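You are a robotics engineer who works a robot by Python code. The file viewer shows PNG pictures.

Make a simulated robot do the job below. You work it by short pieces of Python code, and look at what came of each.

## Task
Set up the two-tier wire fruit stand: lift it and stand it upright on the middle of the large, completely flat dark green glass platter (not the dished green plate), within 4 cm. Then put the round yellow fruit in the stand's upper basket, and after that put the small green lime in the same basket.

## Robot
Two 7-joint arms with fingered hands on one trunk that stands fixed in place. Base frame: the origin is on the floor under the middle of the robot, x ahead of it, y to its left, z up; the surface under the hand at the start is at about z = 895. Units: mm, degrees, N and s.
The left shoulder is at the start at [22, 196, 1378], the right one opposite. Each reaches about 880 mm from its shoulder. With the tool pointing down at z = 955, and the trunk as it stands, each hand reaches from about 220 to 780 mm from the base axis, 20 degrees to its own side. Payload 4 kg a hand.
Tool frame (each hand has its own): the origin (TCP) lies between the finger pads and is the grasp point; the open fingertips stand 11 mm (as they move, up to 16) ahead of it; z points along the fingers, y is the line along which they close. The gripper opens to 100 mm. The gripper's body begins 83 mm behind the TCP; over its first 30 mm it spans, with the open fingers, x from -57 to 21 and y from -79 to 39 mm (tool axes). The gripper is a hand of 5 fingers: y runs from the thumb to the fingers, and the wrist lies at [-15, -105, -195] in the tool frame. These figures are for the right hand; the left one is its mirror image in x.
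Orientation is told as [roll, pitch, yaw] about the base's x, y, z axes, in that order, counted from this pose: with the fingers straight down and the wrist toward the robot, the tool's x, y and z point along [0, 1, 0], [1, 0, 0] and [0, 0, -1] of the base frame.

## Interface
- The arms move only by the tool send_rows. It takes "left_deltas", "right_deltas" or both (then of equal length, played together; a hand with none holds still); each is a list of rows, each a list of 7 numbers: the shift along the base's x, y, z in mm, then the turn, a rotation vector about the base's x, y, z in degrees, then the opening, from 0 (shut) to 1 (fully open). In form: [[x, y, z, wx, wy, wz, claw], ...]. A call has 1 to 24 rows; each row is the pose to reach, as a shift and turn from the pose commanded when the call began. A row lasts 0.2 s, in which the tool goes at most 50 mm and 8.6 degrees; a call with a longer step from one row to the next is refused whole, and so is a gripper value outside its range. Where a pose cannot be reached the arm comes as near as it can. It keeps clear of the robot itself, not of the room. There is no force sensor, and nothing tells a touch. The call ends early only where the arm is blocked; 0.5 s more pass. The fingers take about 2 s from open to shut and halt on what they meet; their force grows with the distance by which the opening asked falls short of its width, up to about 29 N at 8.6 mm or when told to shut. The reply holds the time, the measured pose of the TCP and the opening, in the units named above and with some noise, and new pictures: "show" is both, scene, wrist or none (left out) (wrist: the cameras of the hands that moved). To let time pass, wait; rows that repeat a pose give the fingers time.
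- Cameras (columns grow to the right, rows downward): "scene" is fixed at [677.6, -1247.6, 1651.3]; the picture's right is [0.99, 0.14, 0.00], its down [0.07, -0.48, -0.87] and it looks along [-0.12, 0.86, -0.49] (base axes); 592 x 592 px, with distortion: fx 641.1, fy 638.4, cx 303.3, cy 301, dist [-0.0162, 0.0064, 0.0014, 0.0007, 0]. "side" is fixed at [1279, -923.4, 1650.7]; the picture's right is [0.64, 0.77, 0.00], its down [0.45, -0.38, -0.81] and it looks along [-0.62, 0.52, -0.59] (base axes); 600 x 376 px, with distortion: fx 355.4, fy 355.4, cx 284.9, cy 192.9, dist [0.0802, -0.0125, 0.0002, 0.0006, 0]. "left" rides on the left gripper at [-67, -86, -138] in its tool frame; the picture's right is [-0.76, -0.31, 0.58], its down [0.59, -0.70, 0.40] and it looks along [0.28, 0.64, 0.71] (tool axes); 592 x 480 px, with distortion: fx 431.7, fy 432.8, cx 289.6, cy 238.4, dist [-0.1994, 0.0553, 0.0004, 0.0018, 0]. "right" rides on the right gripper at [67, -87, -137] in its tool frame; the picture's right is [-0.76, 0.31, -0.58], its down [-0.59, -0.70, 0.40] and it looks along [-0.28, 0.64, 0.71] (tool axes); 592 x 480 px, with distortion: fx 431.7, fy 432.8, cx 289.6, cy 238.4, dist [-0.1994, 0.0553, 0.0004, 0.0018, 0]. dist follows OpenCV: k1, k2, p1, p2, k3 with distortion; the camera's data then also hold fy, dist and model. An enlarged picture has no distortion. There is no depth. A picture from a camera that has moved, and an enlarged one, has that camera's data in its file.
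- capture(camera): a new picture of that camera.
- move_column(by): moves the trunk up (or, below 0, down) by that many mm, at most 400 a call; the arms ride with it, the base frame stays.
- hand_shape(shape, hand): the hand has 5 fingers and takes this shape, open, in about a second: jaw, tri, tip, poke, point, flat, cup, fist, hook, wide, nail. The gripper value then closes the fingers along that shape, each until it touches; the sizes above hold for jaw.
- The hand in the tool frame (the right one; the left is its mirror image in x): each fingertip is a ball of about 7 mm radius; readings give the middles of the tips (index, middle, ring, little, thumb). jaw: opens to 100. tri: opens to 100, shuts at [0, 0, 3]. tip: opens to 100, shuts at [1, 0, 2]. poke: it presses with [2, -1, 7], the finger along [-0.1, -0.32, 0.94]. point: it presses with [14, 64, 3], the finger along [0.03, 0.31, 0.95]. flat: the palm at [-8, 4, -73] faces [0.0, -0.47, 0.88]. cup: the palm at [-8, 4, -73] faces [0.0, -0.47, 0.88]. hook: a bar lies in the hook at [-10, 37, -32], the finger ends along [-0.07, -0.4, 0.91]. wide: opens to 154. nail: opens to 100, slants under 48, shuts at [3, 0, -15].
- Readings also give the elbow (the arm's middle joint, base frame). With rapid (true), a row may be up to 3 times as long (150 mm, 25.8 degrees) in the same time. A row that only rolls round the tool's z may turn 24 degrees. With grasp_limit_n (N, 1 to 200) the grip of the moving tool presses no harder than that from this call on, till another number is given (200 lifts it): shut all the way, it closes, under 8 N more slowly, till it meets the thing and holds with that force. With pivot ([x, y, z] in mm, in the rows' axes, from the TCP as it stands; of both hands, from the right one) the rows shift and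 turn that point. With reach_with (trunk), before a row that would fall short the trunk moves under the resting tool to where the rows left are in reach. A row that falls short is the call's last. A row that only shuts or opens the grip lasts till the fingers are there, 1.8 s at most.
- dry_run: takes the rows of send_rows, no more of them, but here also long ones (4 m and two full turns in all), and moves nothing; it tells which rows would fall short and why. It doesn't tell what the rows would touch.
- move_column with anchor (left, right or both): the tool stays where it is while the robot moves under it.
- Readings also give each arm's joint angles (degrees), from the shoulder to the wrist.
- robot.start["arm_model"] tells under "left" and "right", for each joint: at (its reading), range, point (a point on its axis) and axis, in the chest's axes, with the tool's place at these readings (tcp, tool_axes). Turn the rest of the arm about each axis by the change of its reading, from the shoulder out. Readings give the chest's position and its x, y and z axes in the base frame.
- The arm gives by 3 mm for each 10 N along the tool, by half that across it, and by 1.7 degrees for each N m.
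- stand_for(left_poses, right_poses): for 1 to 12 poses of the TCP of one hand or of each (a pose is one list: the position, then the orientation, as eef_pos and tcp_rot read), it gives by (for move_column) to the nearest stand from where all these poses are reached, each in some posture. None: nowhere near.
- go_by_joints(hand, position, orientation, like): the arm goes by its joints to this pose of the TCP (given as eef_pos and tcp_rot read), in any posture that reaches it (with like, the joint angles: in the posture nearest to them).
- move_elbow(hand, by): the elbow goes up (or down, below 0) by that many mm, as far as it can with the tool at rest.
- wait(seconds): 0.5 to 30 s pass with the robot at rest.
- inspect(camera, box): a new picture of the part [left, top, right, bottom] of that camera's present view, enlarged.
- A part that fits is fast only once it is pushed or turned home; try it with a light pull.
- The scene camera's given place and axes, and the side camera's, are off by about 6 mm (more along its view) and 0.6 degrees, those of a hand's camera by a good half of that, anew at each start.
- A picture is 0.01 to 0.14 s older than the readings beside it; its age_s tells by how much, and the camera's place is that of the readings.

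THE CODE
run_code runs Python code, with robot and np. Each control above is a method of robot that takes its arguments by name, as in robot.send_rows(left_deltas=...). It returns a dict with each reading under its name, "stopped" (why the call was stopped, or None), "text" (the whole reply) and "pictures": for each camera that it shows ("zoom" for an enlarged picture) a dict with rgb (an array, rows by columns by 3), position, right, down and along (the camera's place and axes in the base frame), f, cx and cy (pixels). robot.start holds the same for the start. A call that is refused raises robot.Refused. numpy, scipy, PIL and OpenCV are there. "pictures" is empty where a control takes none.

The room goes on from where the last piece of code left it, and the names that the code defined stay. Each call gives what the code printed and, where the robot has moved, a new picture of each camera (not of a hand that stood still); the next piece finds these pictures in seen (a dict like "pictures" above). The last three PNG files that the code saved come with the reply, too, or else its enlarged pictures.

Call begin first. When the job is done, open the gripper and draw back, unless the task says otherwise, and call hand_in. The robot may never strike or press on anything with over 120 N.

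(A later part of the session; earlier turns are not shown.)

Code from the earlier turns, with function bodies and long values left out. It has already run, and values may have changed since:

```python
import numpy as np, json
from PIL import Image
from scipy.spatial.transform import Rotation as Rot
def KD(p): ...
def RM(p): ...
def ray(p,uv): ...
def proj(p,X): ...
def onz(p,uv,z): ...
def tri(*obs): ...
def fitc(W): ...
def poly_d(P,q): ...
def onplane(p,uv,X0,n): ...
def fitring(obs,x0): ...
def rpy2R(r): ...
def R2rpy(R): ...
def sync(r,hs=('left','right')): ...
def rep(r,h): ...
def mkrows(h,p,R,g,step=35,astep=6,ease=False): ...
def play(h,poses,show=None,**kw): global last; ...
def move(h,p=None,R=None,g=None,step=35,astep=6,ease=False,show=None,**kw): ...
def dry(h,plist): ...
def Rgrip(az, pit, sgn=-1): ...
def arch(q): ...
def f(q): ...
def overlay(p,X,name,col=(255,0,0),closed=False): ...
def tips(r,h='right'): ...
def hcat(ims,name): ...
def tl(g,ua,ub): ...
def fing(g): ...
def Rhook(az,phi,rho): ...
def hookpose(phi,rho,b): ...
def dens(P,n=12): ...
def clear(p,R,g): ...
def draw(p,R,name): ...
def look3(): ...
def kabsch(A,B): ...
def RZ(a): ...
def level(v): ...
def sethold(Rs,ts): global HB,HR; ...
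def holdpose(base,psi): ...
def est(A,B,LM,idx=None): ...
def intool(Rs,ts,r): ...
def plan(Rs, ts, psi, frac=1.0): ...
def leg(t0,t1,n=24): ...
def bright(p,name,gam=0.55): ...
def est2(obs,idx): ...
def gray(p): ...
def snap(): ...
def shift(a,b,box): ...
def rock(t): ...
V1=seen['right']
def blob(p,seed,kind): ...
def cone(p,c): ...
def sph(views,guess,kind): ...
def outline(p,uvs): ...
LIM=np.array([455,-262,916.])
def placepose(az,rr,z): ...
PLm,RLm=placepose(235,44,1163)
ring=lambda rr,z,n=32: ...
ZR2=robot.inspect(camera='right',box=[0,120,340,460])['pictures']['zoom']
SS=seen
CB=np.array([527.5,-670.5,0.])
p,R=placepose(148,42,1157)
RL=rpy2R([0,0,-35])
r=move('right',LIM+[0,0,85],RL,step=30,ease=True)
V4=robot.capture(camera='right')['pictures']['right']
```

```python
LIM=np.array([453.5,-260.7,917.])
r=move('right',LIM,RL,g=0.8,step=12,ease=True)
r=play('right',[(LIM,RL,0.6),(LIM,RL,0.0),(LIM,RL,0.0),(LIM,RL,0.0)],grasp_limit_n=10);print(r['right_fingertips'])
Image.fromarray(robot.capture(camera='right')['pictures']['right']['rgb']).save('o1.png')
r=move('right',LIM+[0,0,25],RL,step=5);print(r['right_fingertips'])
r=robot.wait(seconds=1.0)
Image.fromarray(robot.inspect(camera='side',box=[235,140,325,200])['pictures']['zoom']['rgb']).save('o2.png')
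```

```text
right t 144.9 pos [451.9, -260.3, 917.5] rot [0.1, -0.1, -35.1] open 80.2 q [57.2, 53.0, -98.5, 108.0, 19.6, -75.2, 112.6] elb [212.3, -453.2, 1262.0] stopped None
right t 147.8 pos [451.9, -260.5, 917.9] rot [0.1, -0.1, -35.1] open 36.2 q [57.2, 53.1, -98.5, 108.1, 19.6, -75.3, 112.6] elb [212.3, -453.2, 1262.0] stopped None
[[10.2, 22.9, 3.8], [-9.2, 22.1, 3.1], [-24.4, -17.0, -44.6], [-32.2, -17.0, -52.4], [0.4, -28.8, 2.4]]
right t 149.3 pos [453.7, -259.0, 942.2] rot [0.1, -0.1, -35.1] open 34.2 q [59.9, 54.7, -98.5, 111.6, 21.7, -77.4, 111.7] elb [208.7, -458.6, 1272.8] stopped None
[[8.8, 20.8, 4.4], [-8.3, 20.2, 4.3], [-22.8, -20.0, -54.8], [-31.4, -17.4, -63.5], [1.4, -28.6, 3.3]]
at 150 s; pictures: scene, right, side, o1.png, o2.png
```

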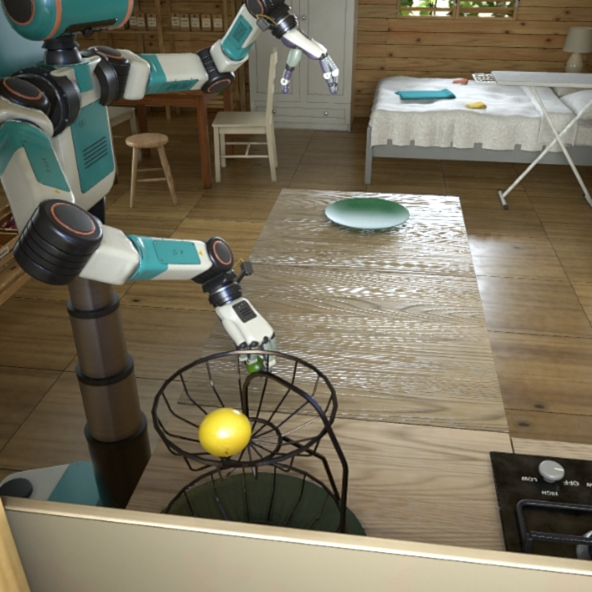

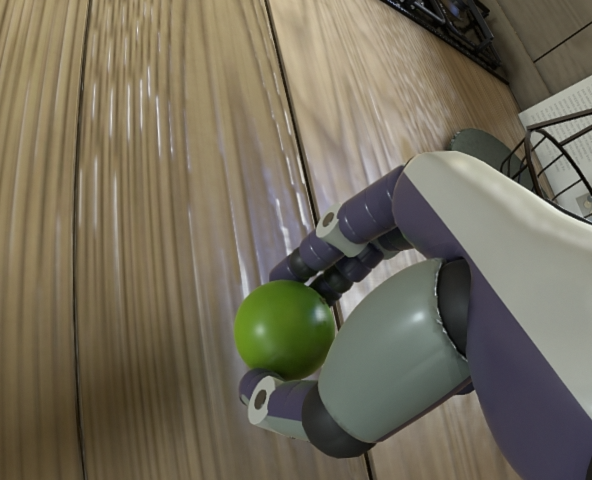

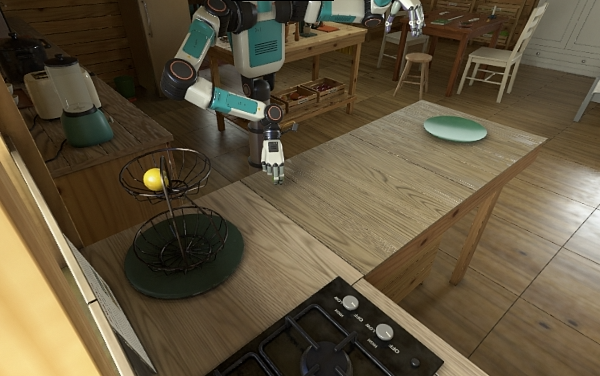

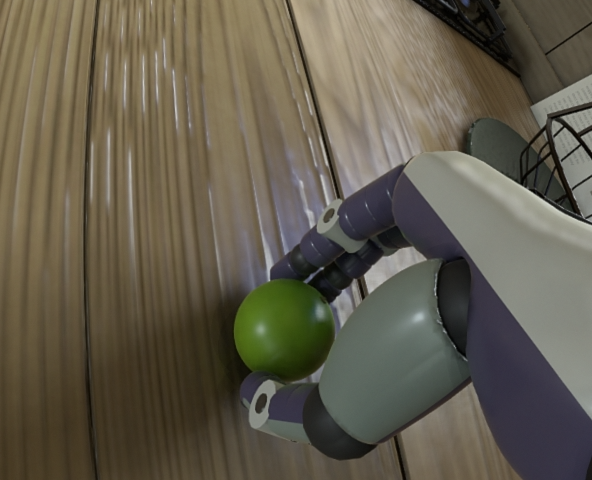

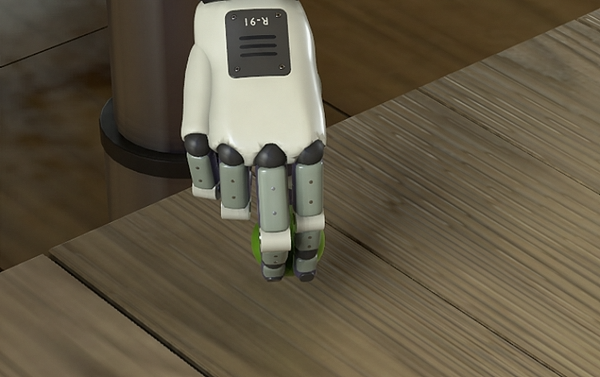

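```python
def chain(P,rad,n=5): 
    P=np.array(P,float);return np.vstack([np.c_[np.linspace(P[i],P[i+1],n),np.linspace(rad[i],rad[i+1],n)] for i in range(len(P)-1)])
def handsph(yf,yt):
    return np.vstack([chain([[12,27,-77],[11,yf+15,-37],[10,yf+7,-13],[9,yf,4]],[10,10,8,7.5]),chain([[-10,32,-78],[-10,yf+20,-36],[-9,yf+8,-12],[-9,yf,4]],[10,10,8,7.5]),
      chain([[-32,28,-78],[-29,20,-35],[-26,-3,-36],[-23,-18,-45]],[10,10,8,7.5]),chain([[-49,18,-81],[-43,12,-44],[-37,-6,-43],[-33,-17,-52]],[10,10,8,7.5]),
      chain([[0,yt,3],[2,yt-12,-20],[3,yt-18,-50],[3,-45,-105]],[8,11,14,22]),chain([[-45,10,-85],[-40,-45,-130]],[14,18]),chain([[8,15,-85],[5,-45,-130]],[14,18]),chain([[-15,-55,-140],[-15,-105,-195]],[36,42])])
LC=np.array([507,-694,1155.]);AB=dens(arch([CB[0],CB[1],3,-25]),6);RIM=ring(104,1184,96)
pf=dens(np.array([[0,1124],[39,1127],[88,1150],[94,1158],[104,1184.]]),10)
def clr(p,R,H):
    W=p+H[:,:3]@R.T;rad=H[:,3];rz=np.c_[np.hypot(*(W-CB)[:,:2].T),W[:,2]]
    return np.array([(np.linalg.norm(W-LC,axis=1)-rad-31).min(),(np.linalg.norm(W[:,None]-AB[None],axis=2).min(1)-rad-4.5).min(),(np.linalg.norm(rz[:,None]-pf[None],axis=2).min(1)-rad-3).min()])
Ho=handsph(30,-33);res=[]
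for az in range(40,171,10):
  for rr in (34,38,42,46,52):
    zc=1129+max(rr-39,-2)*0.47+22.6+4
    c=CB+[rr*np.cos(np.radians(az)),rr*np.sin(np.radians(az)),zc]
    for yaw in range(-170,61,10):
      for pit in (-30,-20,-10,0,10):
        for rol in (-10,0,10):
            R=rpy2R([0,0,yaw])@Rot.from_euler('yx',[pit,rol],degrees=True).as_matrix();p=c-R@np.array([0,-3.5,2])
            wd=np.linalg.norm(p+R@np.array([-15,-105,-195.])-[22,-196,1378])
            if wd>655: continue
            cc=clr(p,R,Ho);res.append((cc.min(),az,rr,yaw,pit,rol,wd,*cc,zc))
res.sort(reverse=True);print(np.array(res[:25]))
print(np.array([x for x in res if x[3]<-90][:15]))
```

```text
[[   8.4  110.    52.    30.   -10.   -10.   599.2   22.9    8.7    8.4 1161.7]
 [   8.4  130.    52.    50.   -10.   -10.   644.    12.7    9.3    8.4 1161.7]
 [   8.4  120.    52.    40.   -10.   -10.   620.6   17.9    9.     8.4 1161.7]
 [   8.2  100.    52.    20.   -10.   -10.   580.8   27.5    8.2    8.4 1161.7]
 [   8.1  120.    52.  -140.     0.     0.   651.7    9.2   36.8    8.1 1161.7]
 [   7.7   90.    52.    10.   -10.   -10.   566.2   31.8    7.7    8.4 1161.7]
 [   7.5  100.    52.    20.   -20.   -10.   549.8   27.4   17.5    7.5 1161.7]
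 [   7.5  130.    52.    50.   -20.   -10.   611.6   12.5   18.6    7.5 1161.7]
 [   7.5   40.    52.   -40.   -20.   -10.   574.    45.3    8.9    7.5 1161.7]
 [   7.5   70.    52.   -10.   -20.   -10.   534.8   38.7   14.8    7.5 1161.7]
 [   7.5  110.    52.    30.   -20.   -10.   566.3   22.7   17.9    7.5 1161.7]
 [   7.5   50.    52.   -30.   -20.   -10.   555.6   43.6   11.5    7.5 1161.7]
 [   7.5   90.    52.    10.   -20.   -10.   538.6   31.6   16.9    7.5 1161.7]
 [   7.5  120.    52.    40.   -20.   -10.   587.3   17.8   18.3    7.5 1161.7]
 [   7.5   80.    52.     0.   -20.   -10.   533.5   35.4   16.     7.5 1161.7]
 [   7.5   60.    52.   -20.   -20.   -10.   542.3   41.4   13.4    7.5 1161.7]
 [   7.2  100.    46.    20.   -20.   -10.   555.2   21.4   11.2    7.2 1158.9]
 [   7.2   70.    46.   -10.   -20.   -10.   537.2   32.9    8.9    7.2 1158.9]
 [   7.2   80.    46.     0.   -20.   -10.   537.1   29.5    9.9    7.2 1158.9]
 [   7.2   90.    46.    10.   -20.   -10.   543.3   25.7   10.7    7.2 1158.9]
 [   7.2  120.    46.    40.   -20.   -10.   593.4   11.8   12.     7.2 1158.9]
 [   7.2   60.    46.   -20.   -20.   -10.   543.4   35.7    7.6    7.2 1158.9]
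 [   7.2  110.    46.    30.   -20.   -10.   572.3   16.8   11.6    7.2 1158.9]
 [   7.2   80.    52.     0.   -10.   -10.   556.3   35.5    7.2    8.4 1161.7]
 [   7.1  140.    52.    60.   -20.   -10.   638.2    7.1   18.9    7.5 1161.7]]
[[   8.1  120.    52.  -140.     0.     0.   651.7    9.2   36.8    8.1 1161.7]
 [   6.8  160.    52.  -130.     0.   -10.   634.4    6.8   37.4    7.5 1161.7]
 [   6.1  130.    52.  -140.     0.     0.   648.3    9.6   42.5    6.1 1161.7]
 [   5.9  150.    52.  -130.     0.   -10.   633.2    5.9   41.7    8.3 1161.7]
 [   5.7  100.    52.  -140.     0.    10.   652.     5.7   24.6    7.4 1161.7]
 [   5.6   80.    52.  -140.    10.    10.   634.8    5.6   13.     6.5 1161.7]
 [   5.2  140.    52.  -130.     0.   -10.   633.8    5.2   39.1    6.2 1161.7]
 [   5.1  110.    52.  -140.     0.    10.   646.2    7.1   30.5    5.1 1161.7]
 [   5.   170.    52.  -130.     0.   -10.   637.3    8.    31.3    5.  1161.7]
 [   4.9   90.    52.  -140.    10.    10.   626.8    6.8   18.7    4.9 1161.7]
 [   4.9   80.    52.  -150.    10.    10.   648.8   10.5   18.7    4.9 1161.7]
 [   4.7  160.    52.  -130.    10.   -10.   601.1    6.9   37.5    4.7 1161.7]
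 [   4.7  150.    52.  -140.    10.   -10.   624.4   11.8   37.5    4.7 1161.7]
 [   4.7  140.    52.  -150.    10.   -10.   649.7   17.    37.5    4.7 1161.7]
 [   4.7  130.    52.  -150.    10.   -10.   651.9   16.5   42.3    4.7 1161.7]]
at 150 s; pictures: none, as the robot has not moved
```

```python
az=85;rr=47;zc=1159.
c=CB+[rr*np.cos(np.radians(az)),rr*np.sin(np.radians(az)),zc]
RP=rpy2R([0,0,5])@Rot.from_euler('yx',[-22,-10],degrees=True).as_matrix();PP=c-RP@np.array([0,-3.5,2]);print(PP,R2rpy(RP),np.round(RP[:,2],2).tolist())
for dz in (0,15,30,50,70,100): print(dz,clr(PP+[0,0,dz],RP,Ho))
d=dry('right',[(np.array([470,-330,1290.]),RL),(np.array([500,-500,1300.]),RP),(PP+[0,0,130],RP),(PP,RP)])
if 'every row is in reach' in d['text']:
    r=move('right',[470,-330,1290.],RL,step=35,ease=True)
    r=move('right',PP+[0,0,135],RP,step=30,astep=5,ease=True)
    r=move('right',PP+[0,0,60],RP,step=15,ease=True);print(r['right_fingertips'])
    a=robot.inspect(camera='scene',box=[120,280,360,520])['pictures']['zoom'];bright(a,'o1.png',.8)
    b=robot.inspect(camera='side',box=[90,105,240,205])['pictures']['zoom'];bright(b,'o2.png',.7)
```

```text
[ 534.6 -622.7 1161.4] [-22. -10.   5.] [0.19, -0.36, -0.91]
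0 [28.6 13.2  6.7]
15 [29.8 16.1 16.3]
30 [34.1 23.2 23.6]
50 [43.9 36.5 33.4]
70 [56.8 41.1 47.4]
100 [80.  51.3 73.1]
every row is in reach
right fingertips at the last pose, as now bent (base frame): [[556.0, -614.0, 1158.0], [556.0, -630.0, 1165.0], [505.0, -626.0, 1217.0], [506.0, -631.0, 1228.0], [508.0, -625.0, 1153.0]]
right t 154.0 pos [465.7, -331.4, 1291.4] rot [0.1, -0.2, -35.3] open 32.7 q [91.0, 70.2, -74.1, 122.2, 61.4, -99.8, 80.2] elb [163.2, -509.6, 1404.7] stopped None
right t 157.7 pos [532.9, -623.1, 1298.1] rot [-21.9, -10.2, 5.1] open 32.7 q [83.3, 84.5, -70.7, 82.9, 72.8, -52.6, -9.1] elb [83.5, -535.5, 1397.5] stopped None
right t 159.7 pos [533.0, -621.1, 1221.6] rot [-21.9, -10.2, 5.3] open 32.7 q [75.1, 85.8, -74.8, 84.3, 70.2, -41.0, -3.8] elb [78.0, -535.5, 1388.3] stopped None
[[8.6, 19.8, 3.7], [-9.0, 20.0, 3.3], [-22.8, -20.0, -54.8], [-31.4, -17.4, -63.5], [0.9, -28.9, 3.2]]
at 160 s; pictures: scene, right, side, o1.png, o2.png
```

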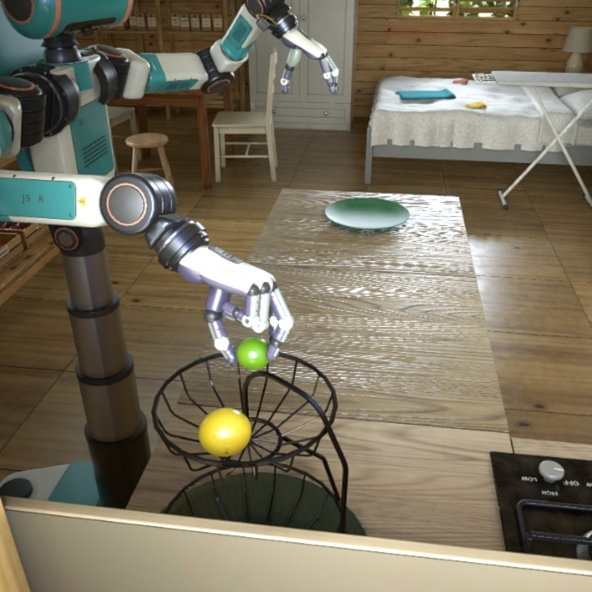

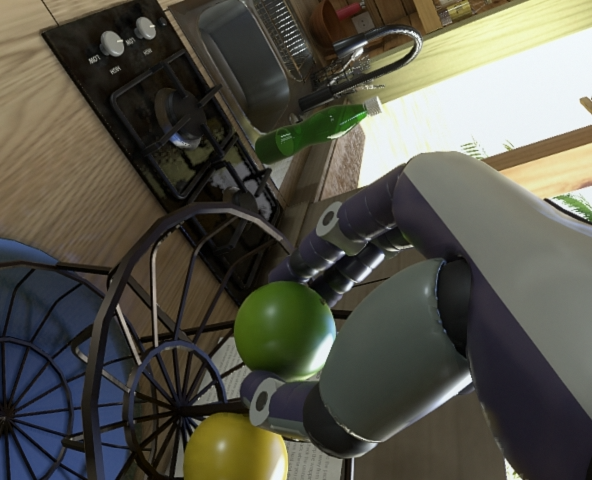

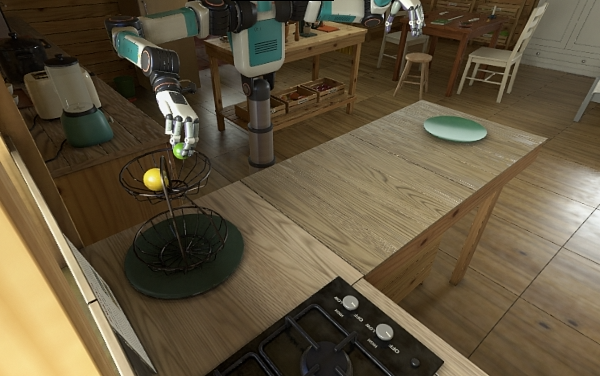

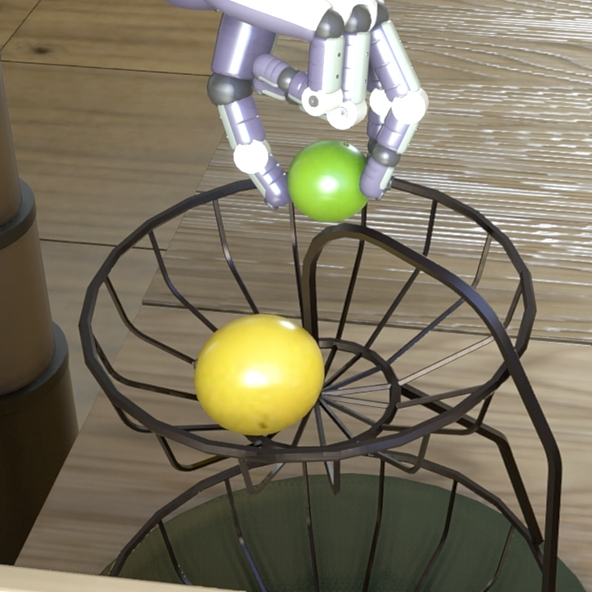

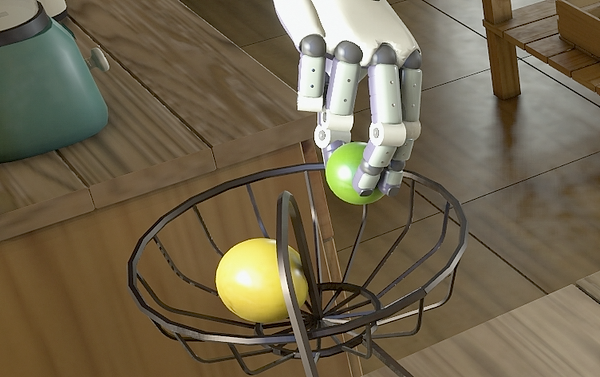

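```python
def snap2(): return robot.inspect(camera='side',box=[105,135,235,220])['pictures']['zoom']
q0=snap2()
r=move('right',PP+[0,0,20],RP,step=8,ease=True);q1=snap2();print(shift(q0,q1,(60,160,200,300)))
r=move('right',PP+[0,0,1],RP,step=4);q1=snap2();print(shift(q0,q1,(60,160,200,300)),r['right_fingertips'])
a=robot.inspect(camera='scene',box=[130,310,350,510])['pictures']['zoom'];bright(a,'o1.png',.8)
bright(q1,'o2.png',.7)
```

```text
right t 161.6 pos [533.3, -623.9, 1181.2] rot [-21.9, -10.2, 5.0] open 32.7 q [70.8, 85.2, -76.9, 83.5, 68.0, -34.9, -0.7] elb [79.7, -535.4, 1385.0] stopped None
(0, 0, 1.0)
right t 162.9 pos [534.2, -622.2, 1162.6] rot [-21.9, -10.1, 5.2] open 32.7 q [69.0, 84.7, -77.7, 82.8, 66.6, -32.4, 0.9] elb [80.0, -535.8, 1378.3] stopped None
(0, 0, 1.0) [[8.6, 19.8, 3.7], [-9.0, 20.0, 3.3], [-22.8, -20.0, -54.8], [-31.4, -17.4, -63.5], [0.9, -28.9, 3.2]]
at 163 s; pictures: scene, right, side, o1.png, o2.png
```

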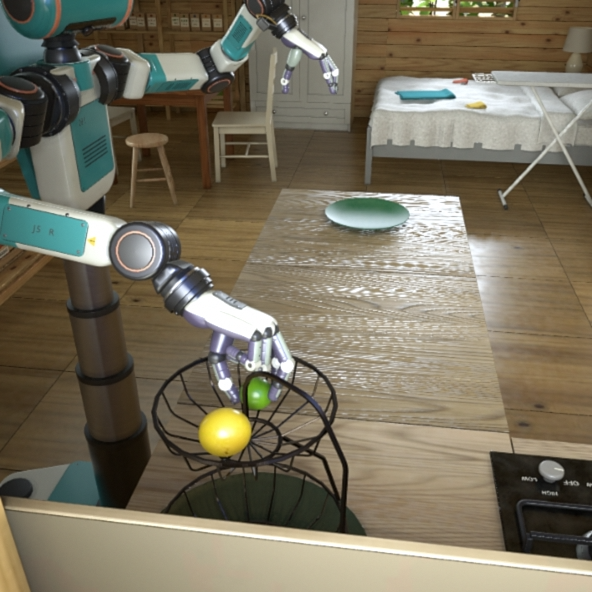

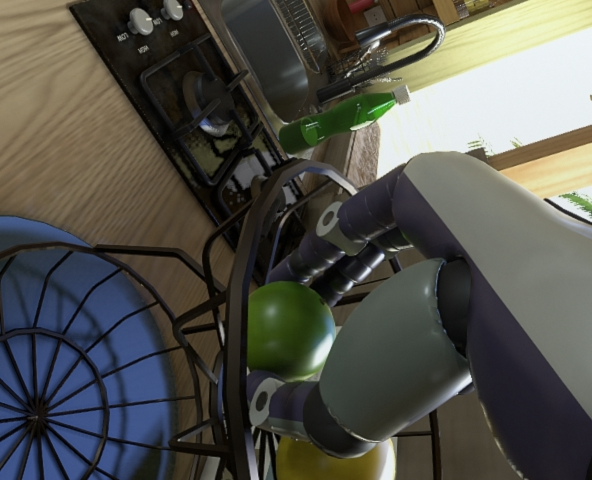

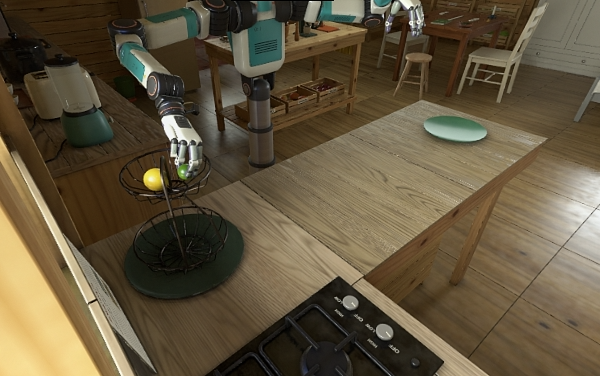

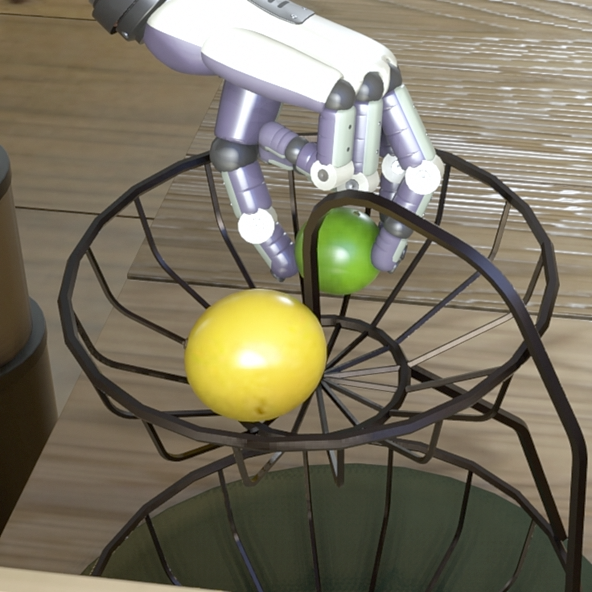

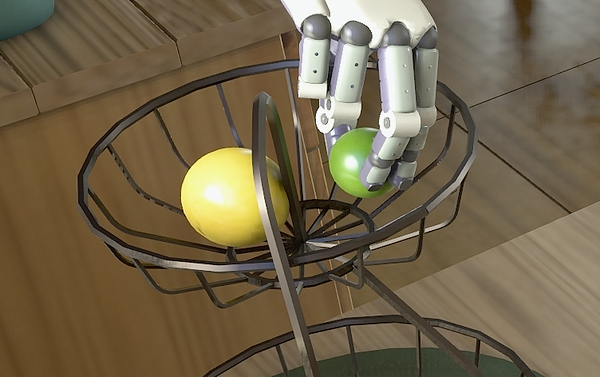

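```python
p=PP+[0,-2,-3.5]
r=move('right',p,RP,step=2.5);q1=snap2();print(shift(q0,q1,(60,160,200,300)))
r=play('right',[(p,RP,g) for g in (0.36,0.42,0.5,0.55,0.55)]);print(r['right_fingertips'])
r=robot.wait(seconds=1.5)
q1=snap2();print(shift(q0,q1,(60,160,200,300)))
a=robot.inspect(camera='scene',box=[130,310,350,510])['pictures']['zoom'];bright(a,'o1.png',.8)
bright(q1,'o2.png',.7)
```

```text
right t 163.7 pos [532.9, -624.8, 1158.2] rot [-22.0, -10.3, 5.2] open 32.7 q [68.6, 84.6, -77.9, 82.4, 66.7, -31.7, 0.9] elb [81.4, -537.2, 1376.8] stopped None
(1, 0, 0.99)
right t 166.2 pos [534.5, -625.8, 1157.2] rot [-22.0, -10.2, 5.2] open 56.0 q [68.5, 84.5, -77.9, 82.3, 66.7, -31.6, 0.9] elb [81.7, -535.6, 1380.3] stopped None
[[8.9, 35.4, 3.8], [-9.8, 34.1, 4.1], [-23.9, -17.0, -40.6], [-33.6, -16.3, -49.7], [0.3, -36.3, 3.1]]
(14, -2, 0.91)
at 168 s; pictures: scene, right, side, o1.png, o2.png
```

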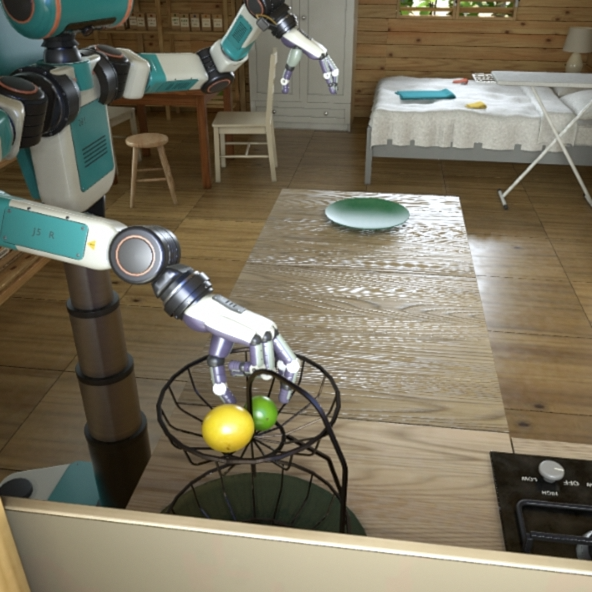

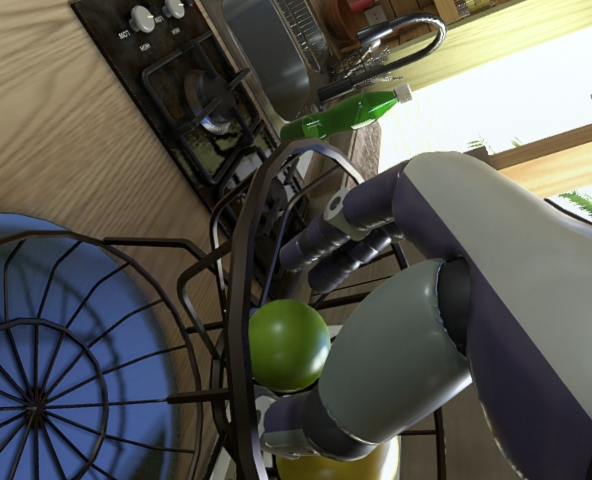

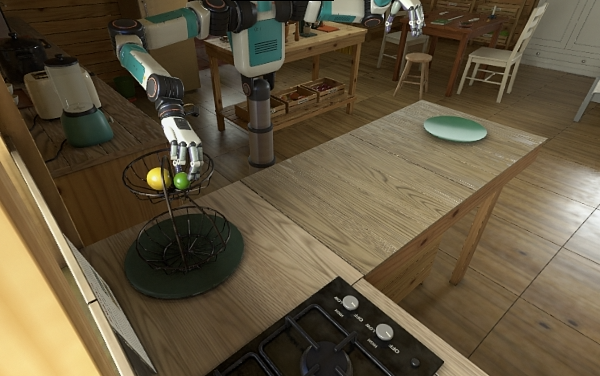

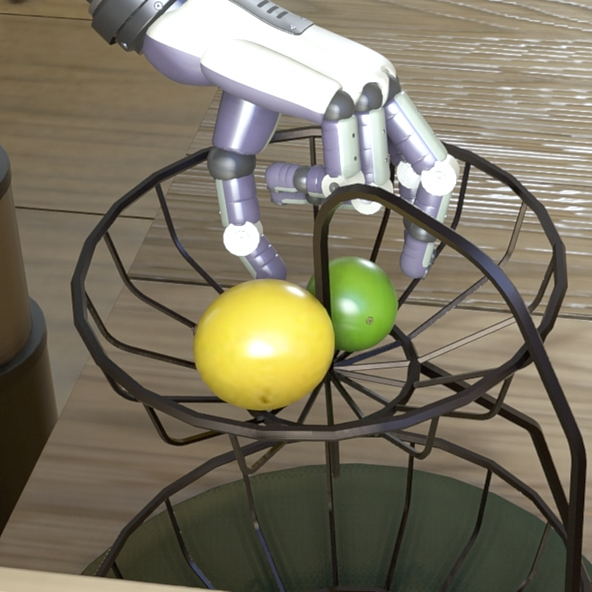

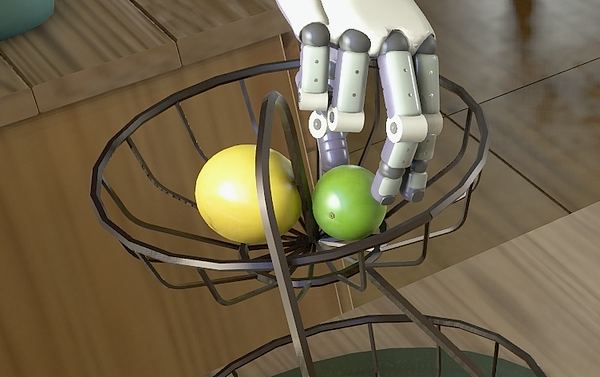

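```python
bright(robot.inspect(camera='side',box=[110,195,255,290])['pictures']['zoom'],'o1.png')
r=move('right',p+[0,0,16],RP,step=2);q1=snap2();print(shift(q0,q1,(60,160,200,300)))
r=move('right',p+[0,4,60],RP,step=7);q1=snap2();print(shift(q0,q1,(60,160,200,300)))
bright(q1,'o2.png',.7)
bright(robot.inspect(camera='side',box=[110,195,255,290])['pictures']['zoom'],'o3.png')
```

```text
right t 169.7 pos [534.4, -624.9, 1175.2] rot [-21.9, -10.1, 5.2] open 54.8 q [69.7, 84.9, -76.6, 82.8, 67.9, -34.1, -0.7] elb [77.2, -535.6, 1380.1] stopped None
(14, -2, 0.91)
right t 171.6 pos [533.0, -621.3, 1218.8] rot [-21.9, -10.1, 5.2] open 54.8 q [72.9, 85.7, -72.9, 84.4, 69.7, -40.7, -3.3] elb [79.1, -537.0, 1385.4] stopped None
(14, -2, 0.91)
at 172 s; pictures: scene, right, side, o1.png, o2.png, o3.png
```

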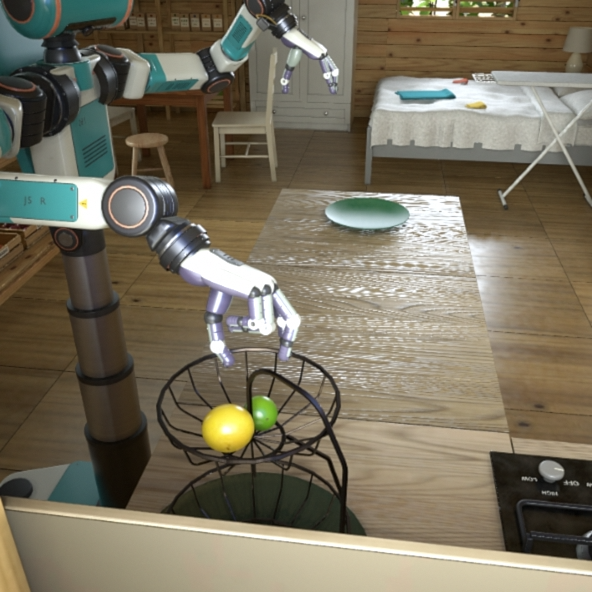

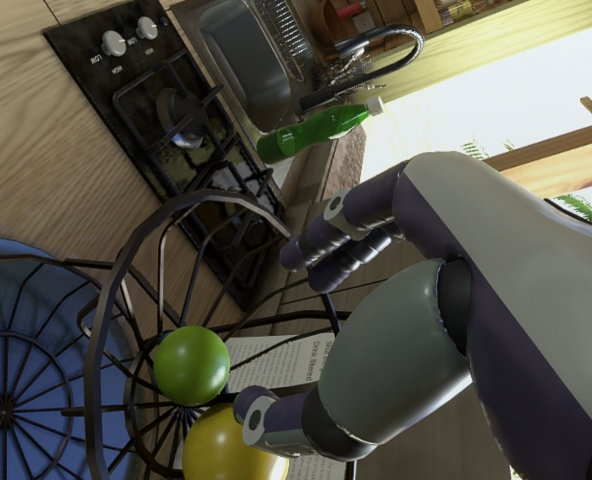

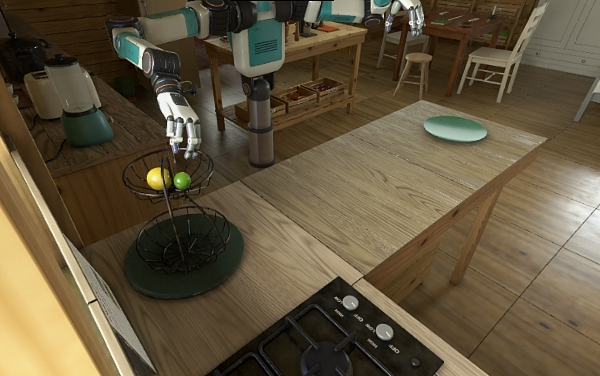

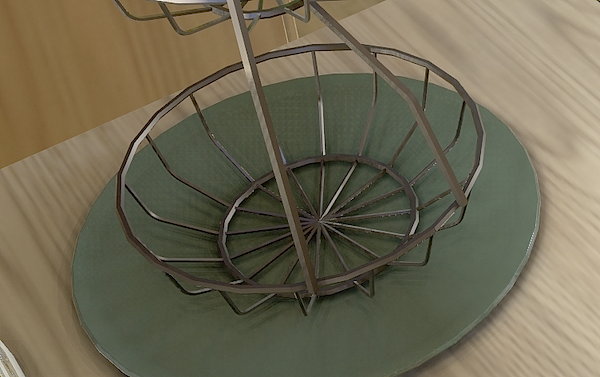

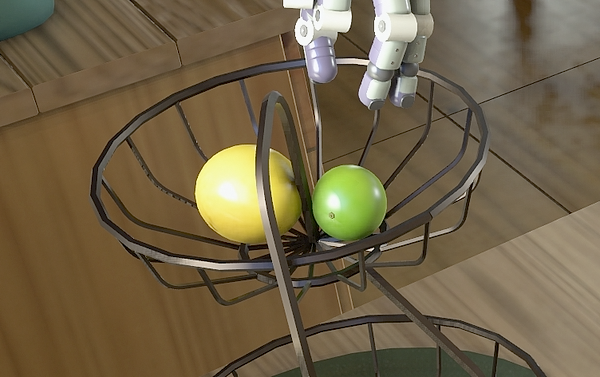

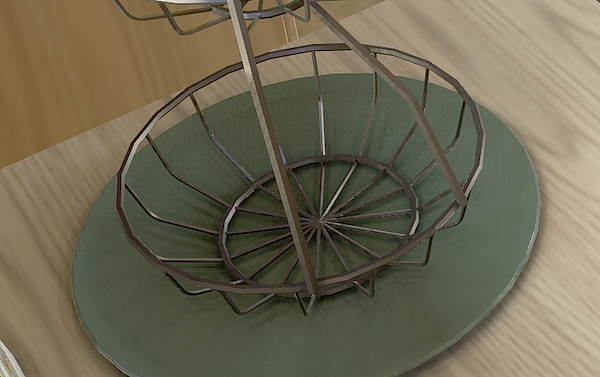

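```python
r=move('right',p+[0,10,150],RP,step=20)
r=move('right',[440,-610,1345],rpy2R([10,5,-70]),g=1.0,step=25,astep=6)
q2=snap2();r=robot.wait(seconds=6);q3=snap2();print('drift',shift(q2,q3,(60,120,440,300)))
ZR3=robot.inspect(camera='right',box=[0,120,340,460])['pictures']['zoom'];bright(ZR3,'o1.png',.6)
ZF=robot.inspect(camera='side',box=[110,205,255,305])['pictures']['zoom'];bright(ZF,'o2.png')
r=move('right',[400,-400,1340],rpy2R([0,0,-20]),step=30,astep=6)
bright(robot.inspect(camera='side',box=[85,130,305,305])['pictures']['zoom'],'o3.png',.7)
```

```text
right t 173.1 pos [533.7, -613.3, 1308.4] rot [-21.9, -10.1, 5.2] open 54.8 q [80.0, 84.0, -65.0, 84.2, 71.5, -55.3, -8.2] elb [86.0, -537.0, 1395.3] stopped None
right t 176.2 pos [439.2, -609.7, 1344.6] rot [10.1, 4.7, -69.9] open 100.0 q [83.2, 85.6, -57.1, 90.8, 60.8, -96.5, 70.3] elb [74.3, -536.6, 1406.4] stopped None
drift (0, 0, 1.0)
right t 184.5 pos [399.7, -398.8, 1341.9] rot [0.0, -0.1, -20.2] open 100.0 q [80.7, 89.3, -52.8, 125.5, 75.5, -91.0, 53.2] elb [55.6, -539.7, 1410.4] stopped None
at 184 s; pictures: scene, right, side, o1.png, o2.png, o3.png
```

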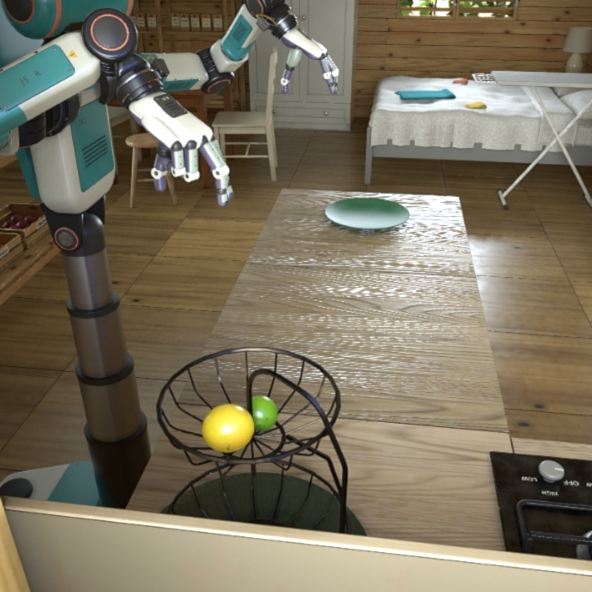

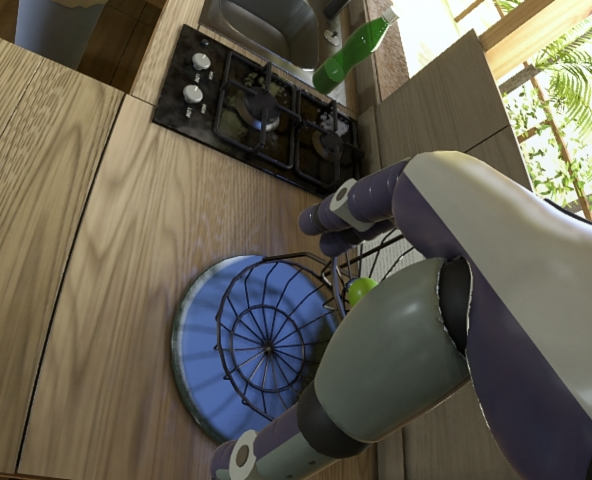

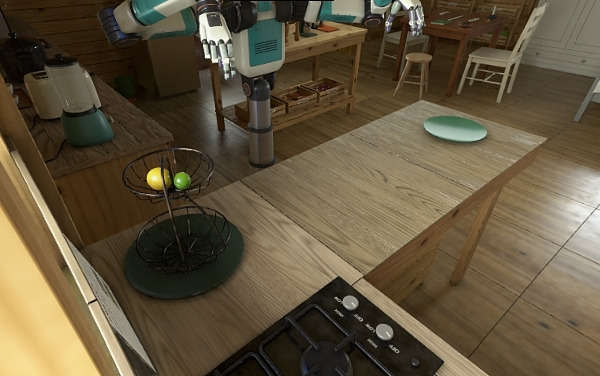

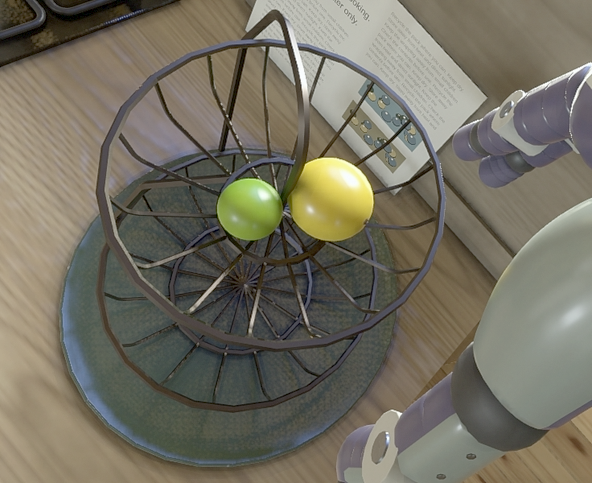

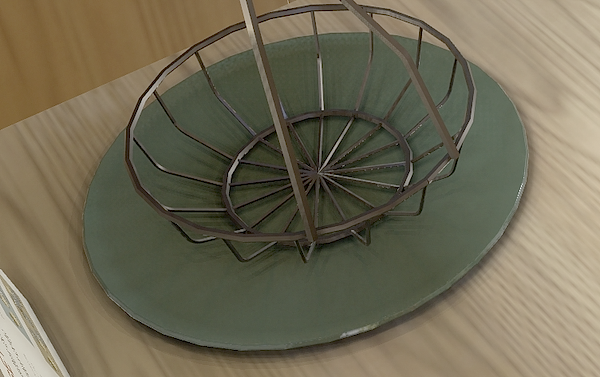

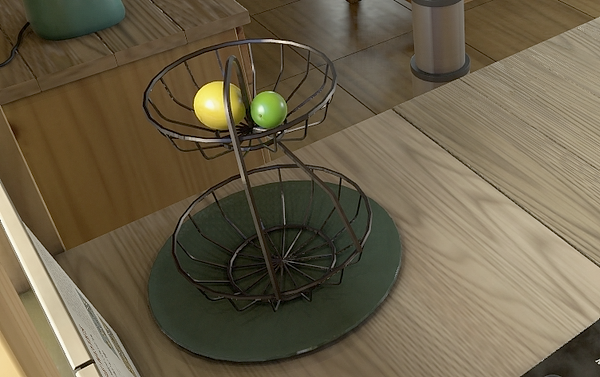

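```python
b1=onz(ZR3,(245,285),907);c1=fitc(np.array([onz(ZR3,u,905) for u in [(60,330),(66,275),(88,222),(150,168),(215,147),(73,378),(103,421),(153,454),(220,466),(280,455),(330,432),(398,310)]]))[0]
b2=onz(ZF,(318,173),907);c2=fitc(np.array([onz(ZF,u,905) for u in [(83,230),(95,175),(125,132),(240,55),(340,32),(430,45),(500,85),(527,150),(505,230),(440,295),(350,335),(240,350),(150,328),(100,280)]]))[0]
print(b1,c1,np.hypot(*(b1[:2]-c1[:2])));print(b2,c2,np.hypot(*(b2[:2]-c2[:2])))
print('lemon',tri((ZR3,(332,199)),(seen['scene'],(228,428)))[0],'lime',tri((ZR3,(250,209)),(seen['side'],(182,181)))[0])
```

```text
[ 530.2 -666.3  907. ] [ 526.3 -671.5  167.9] 6.575732020747288
[ 537.4 -665.5  907. ] [ 530.9 -667.2  165.7] 6.73422750745711
lemon [ 508.3 -687.  1156.7] lime [ 538.9 -643.6 1141.7]
at 184 s; pictures: none, as the robot has not moved
```

Request:
hand_in()

```text
Handed in.
```

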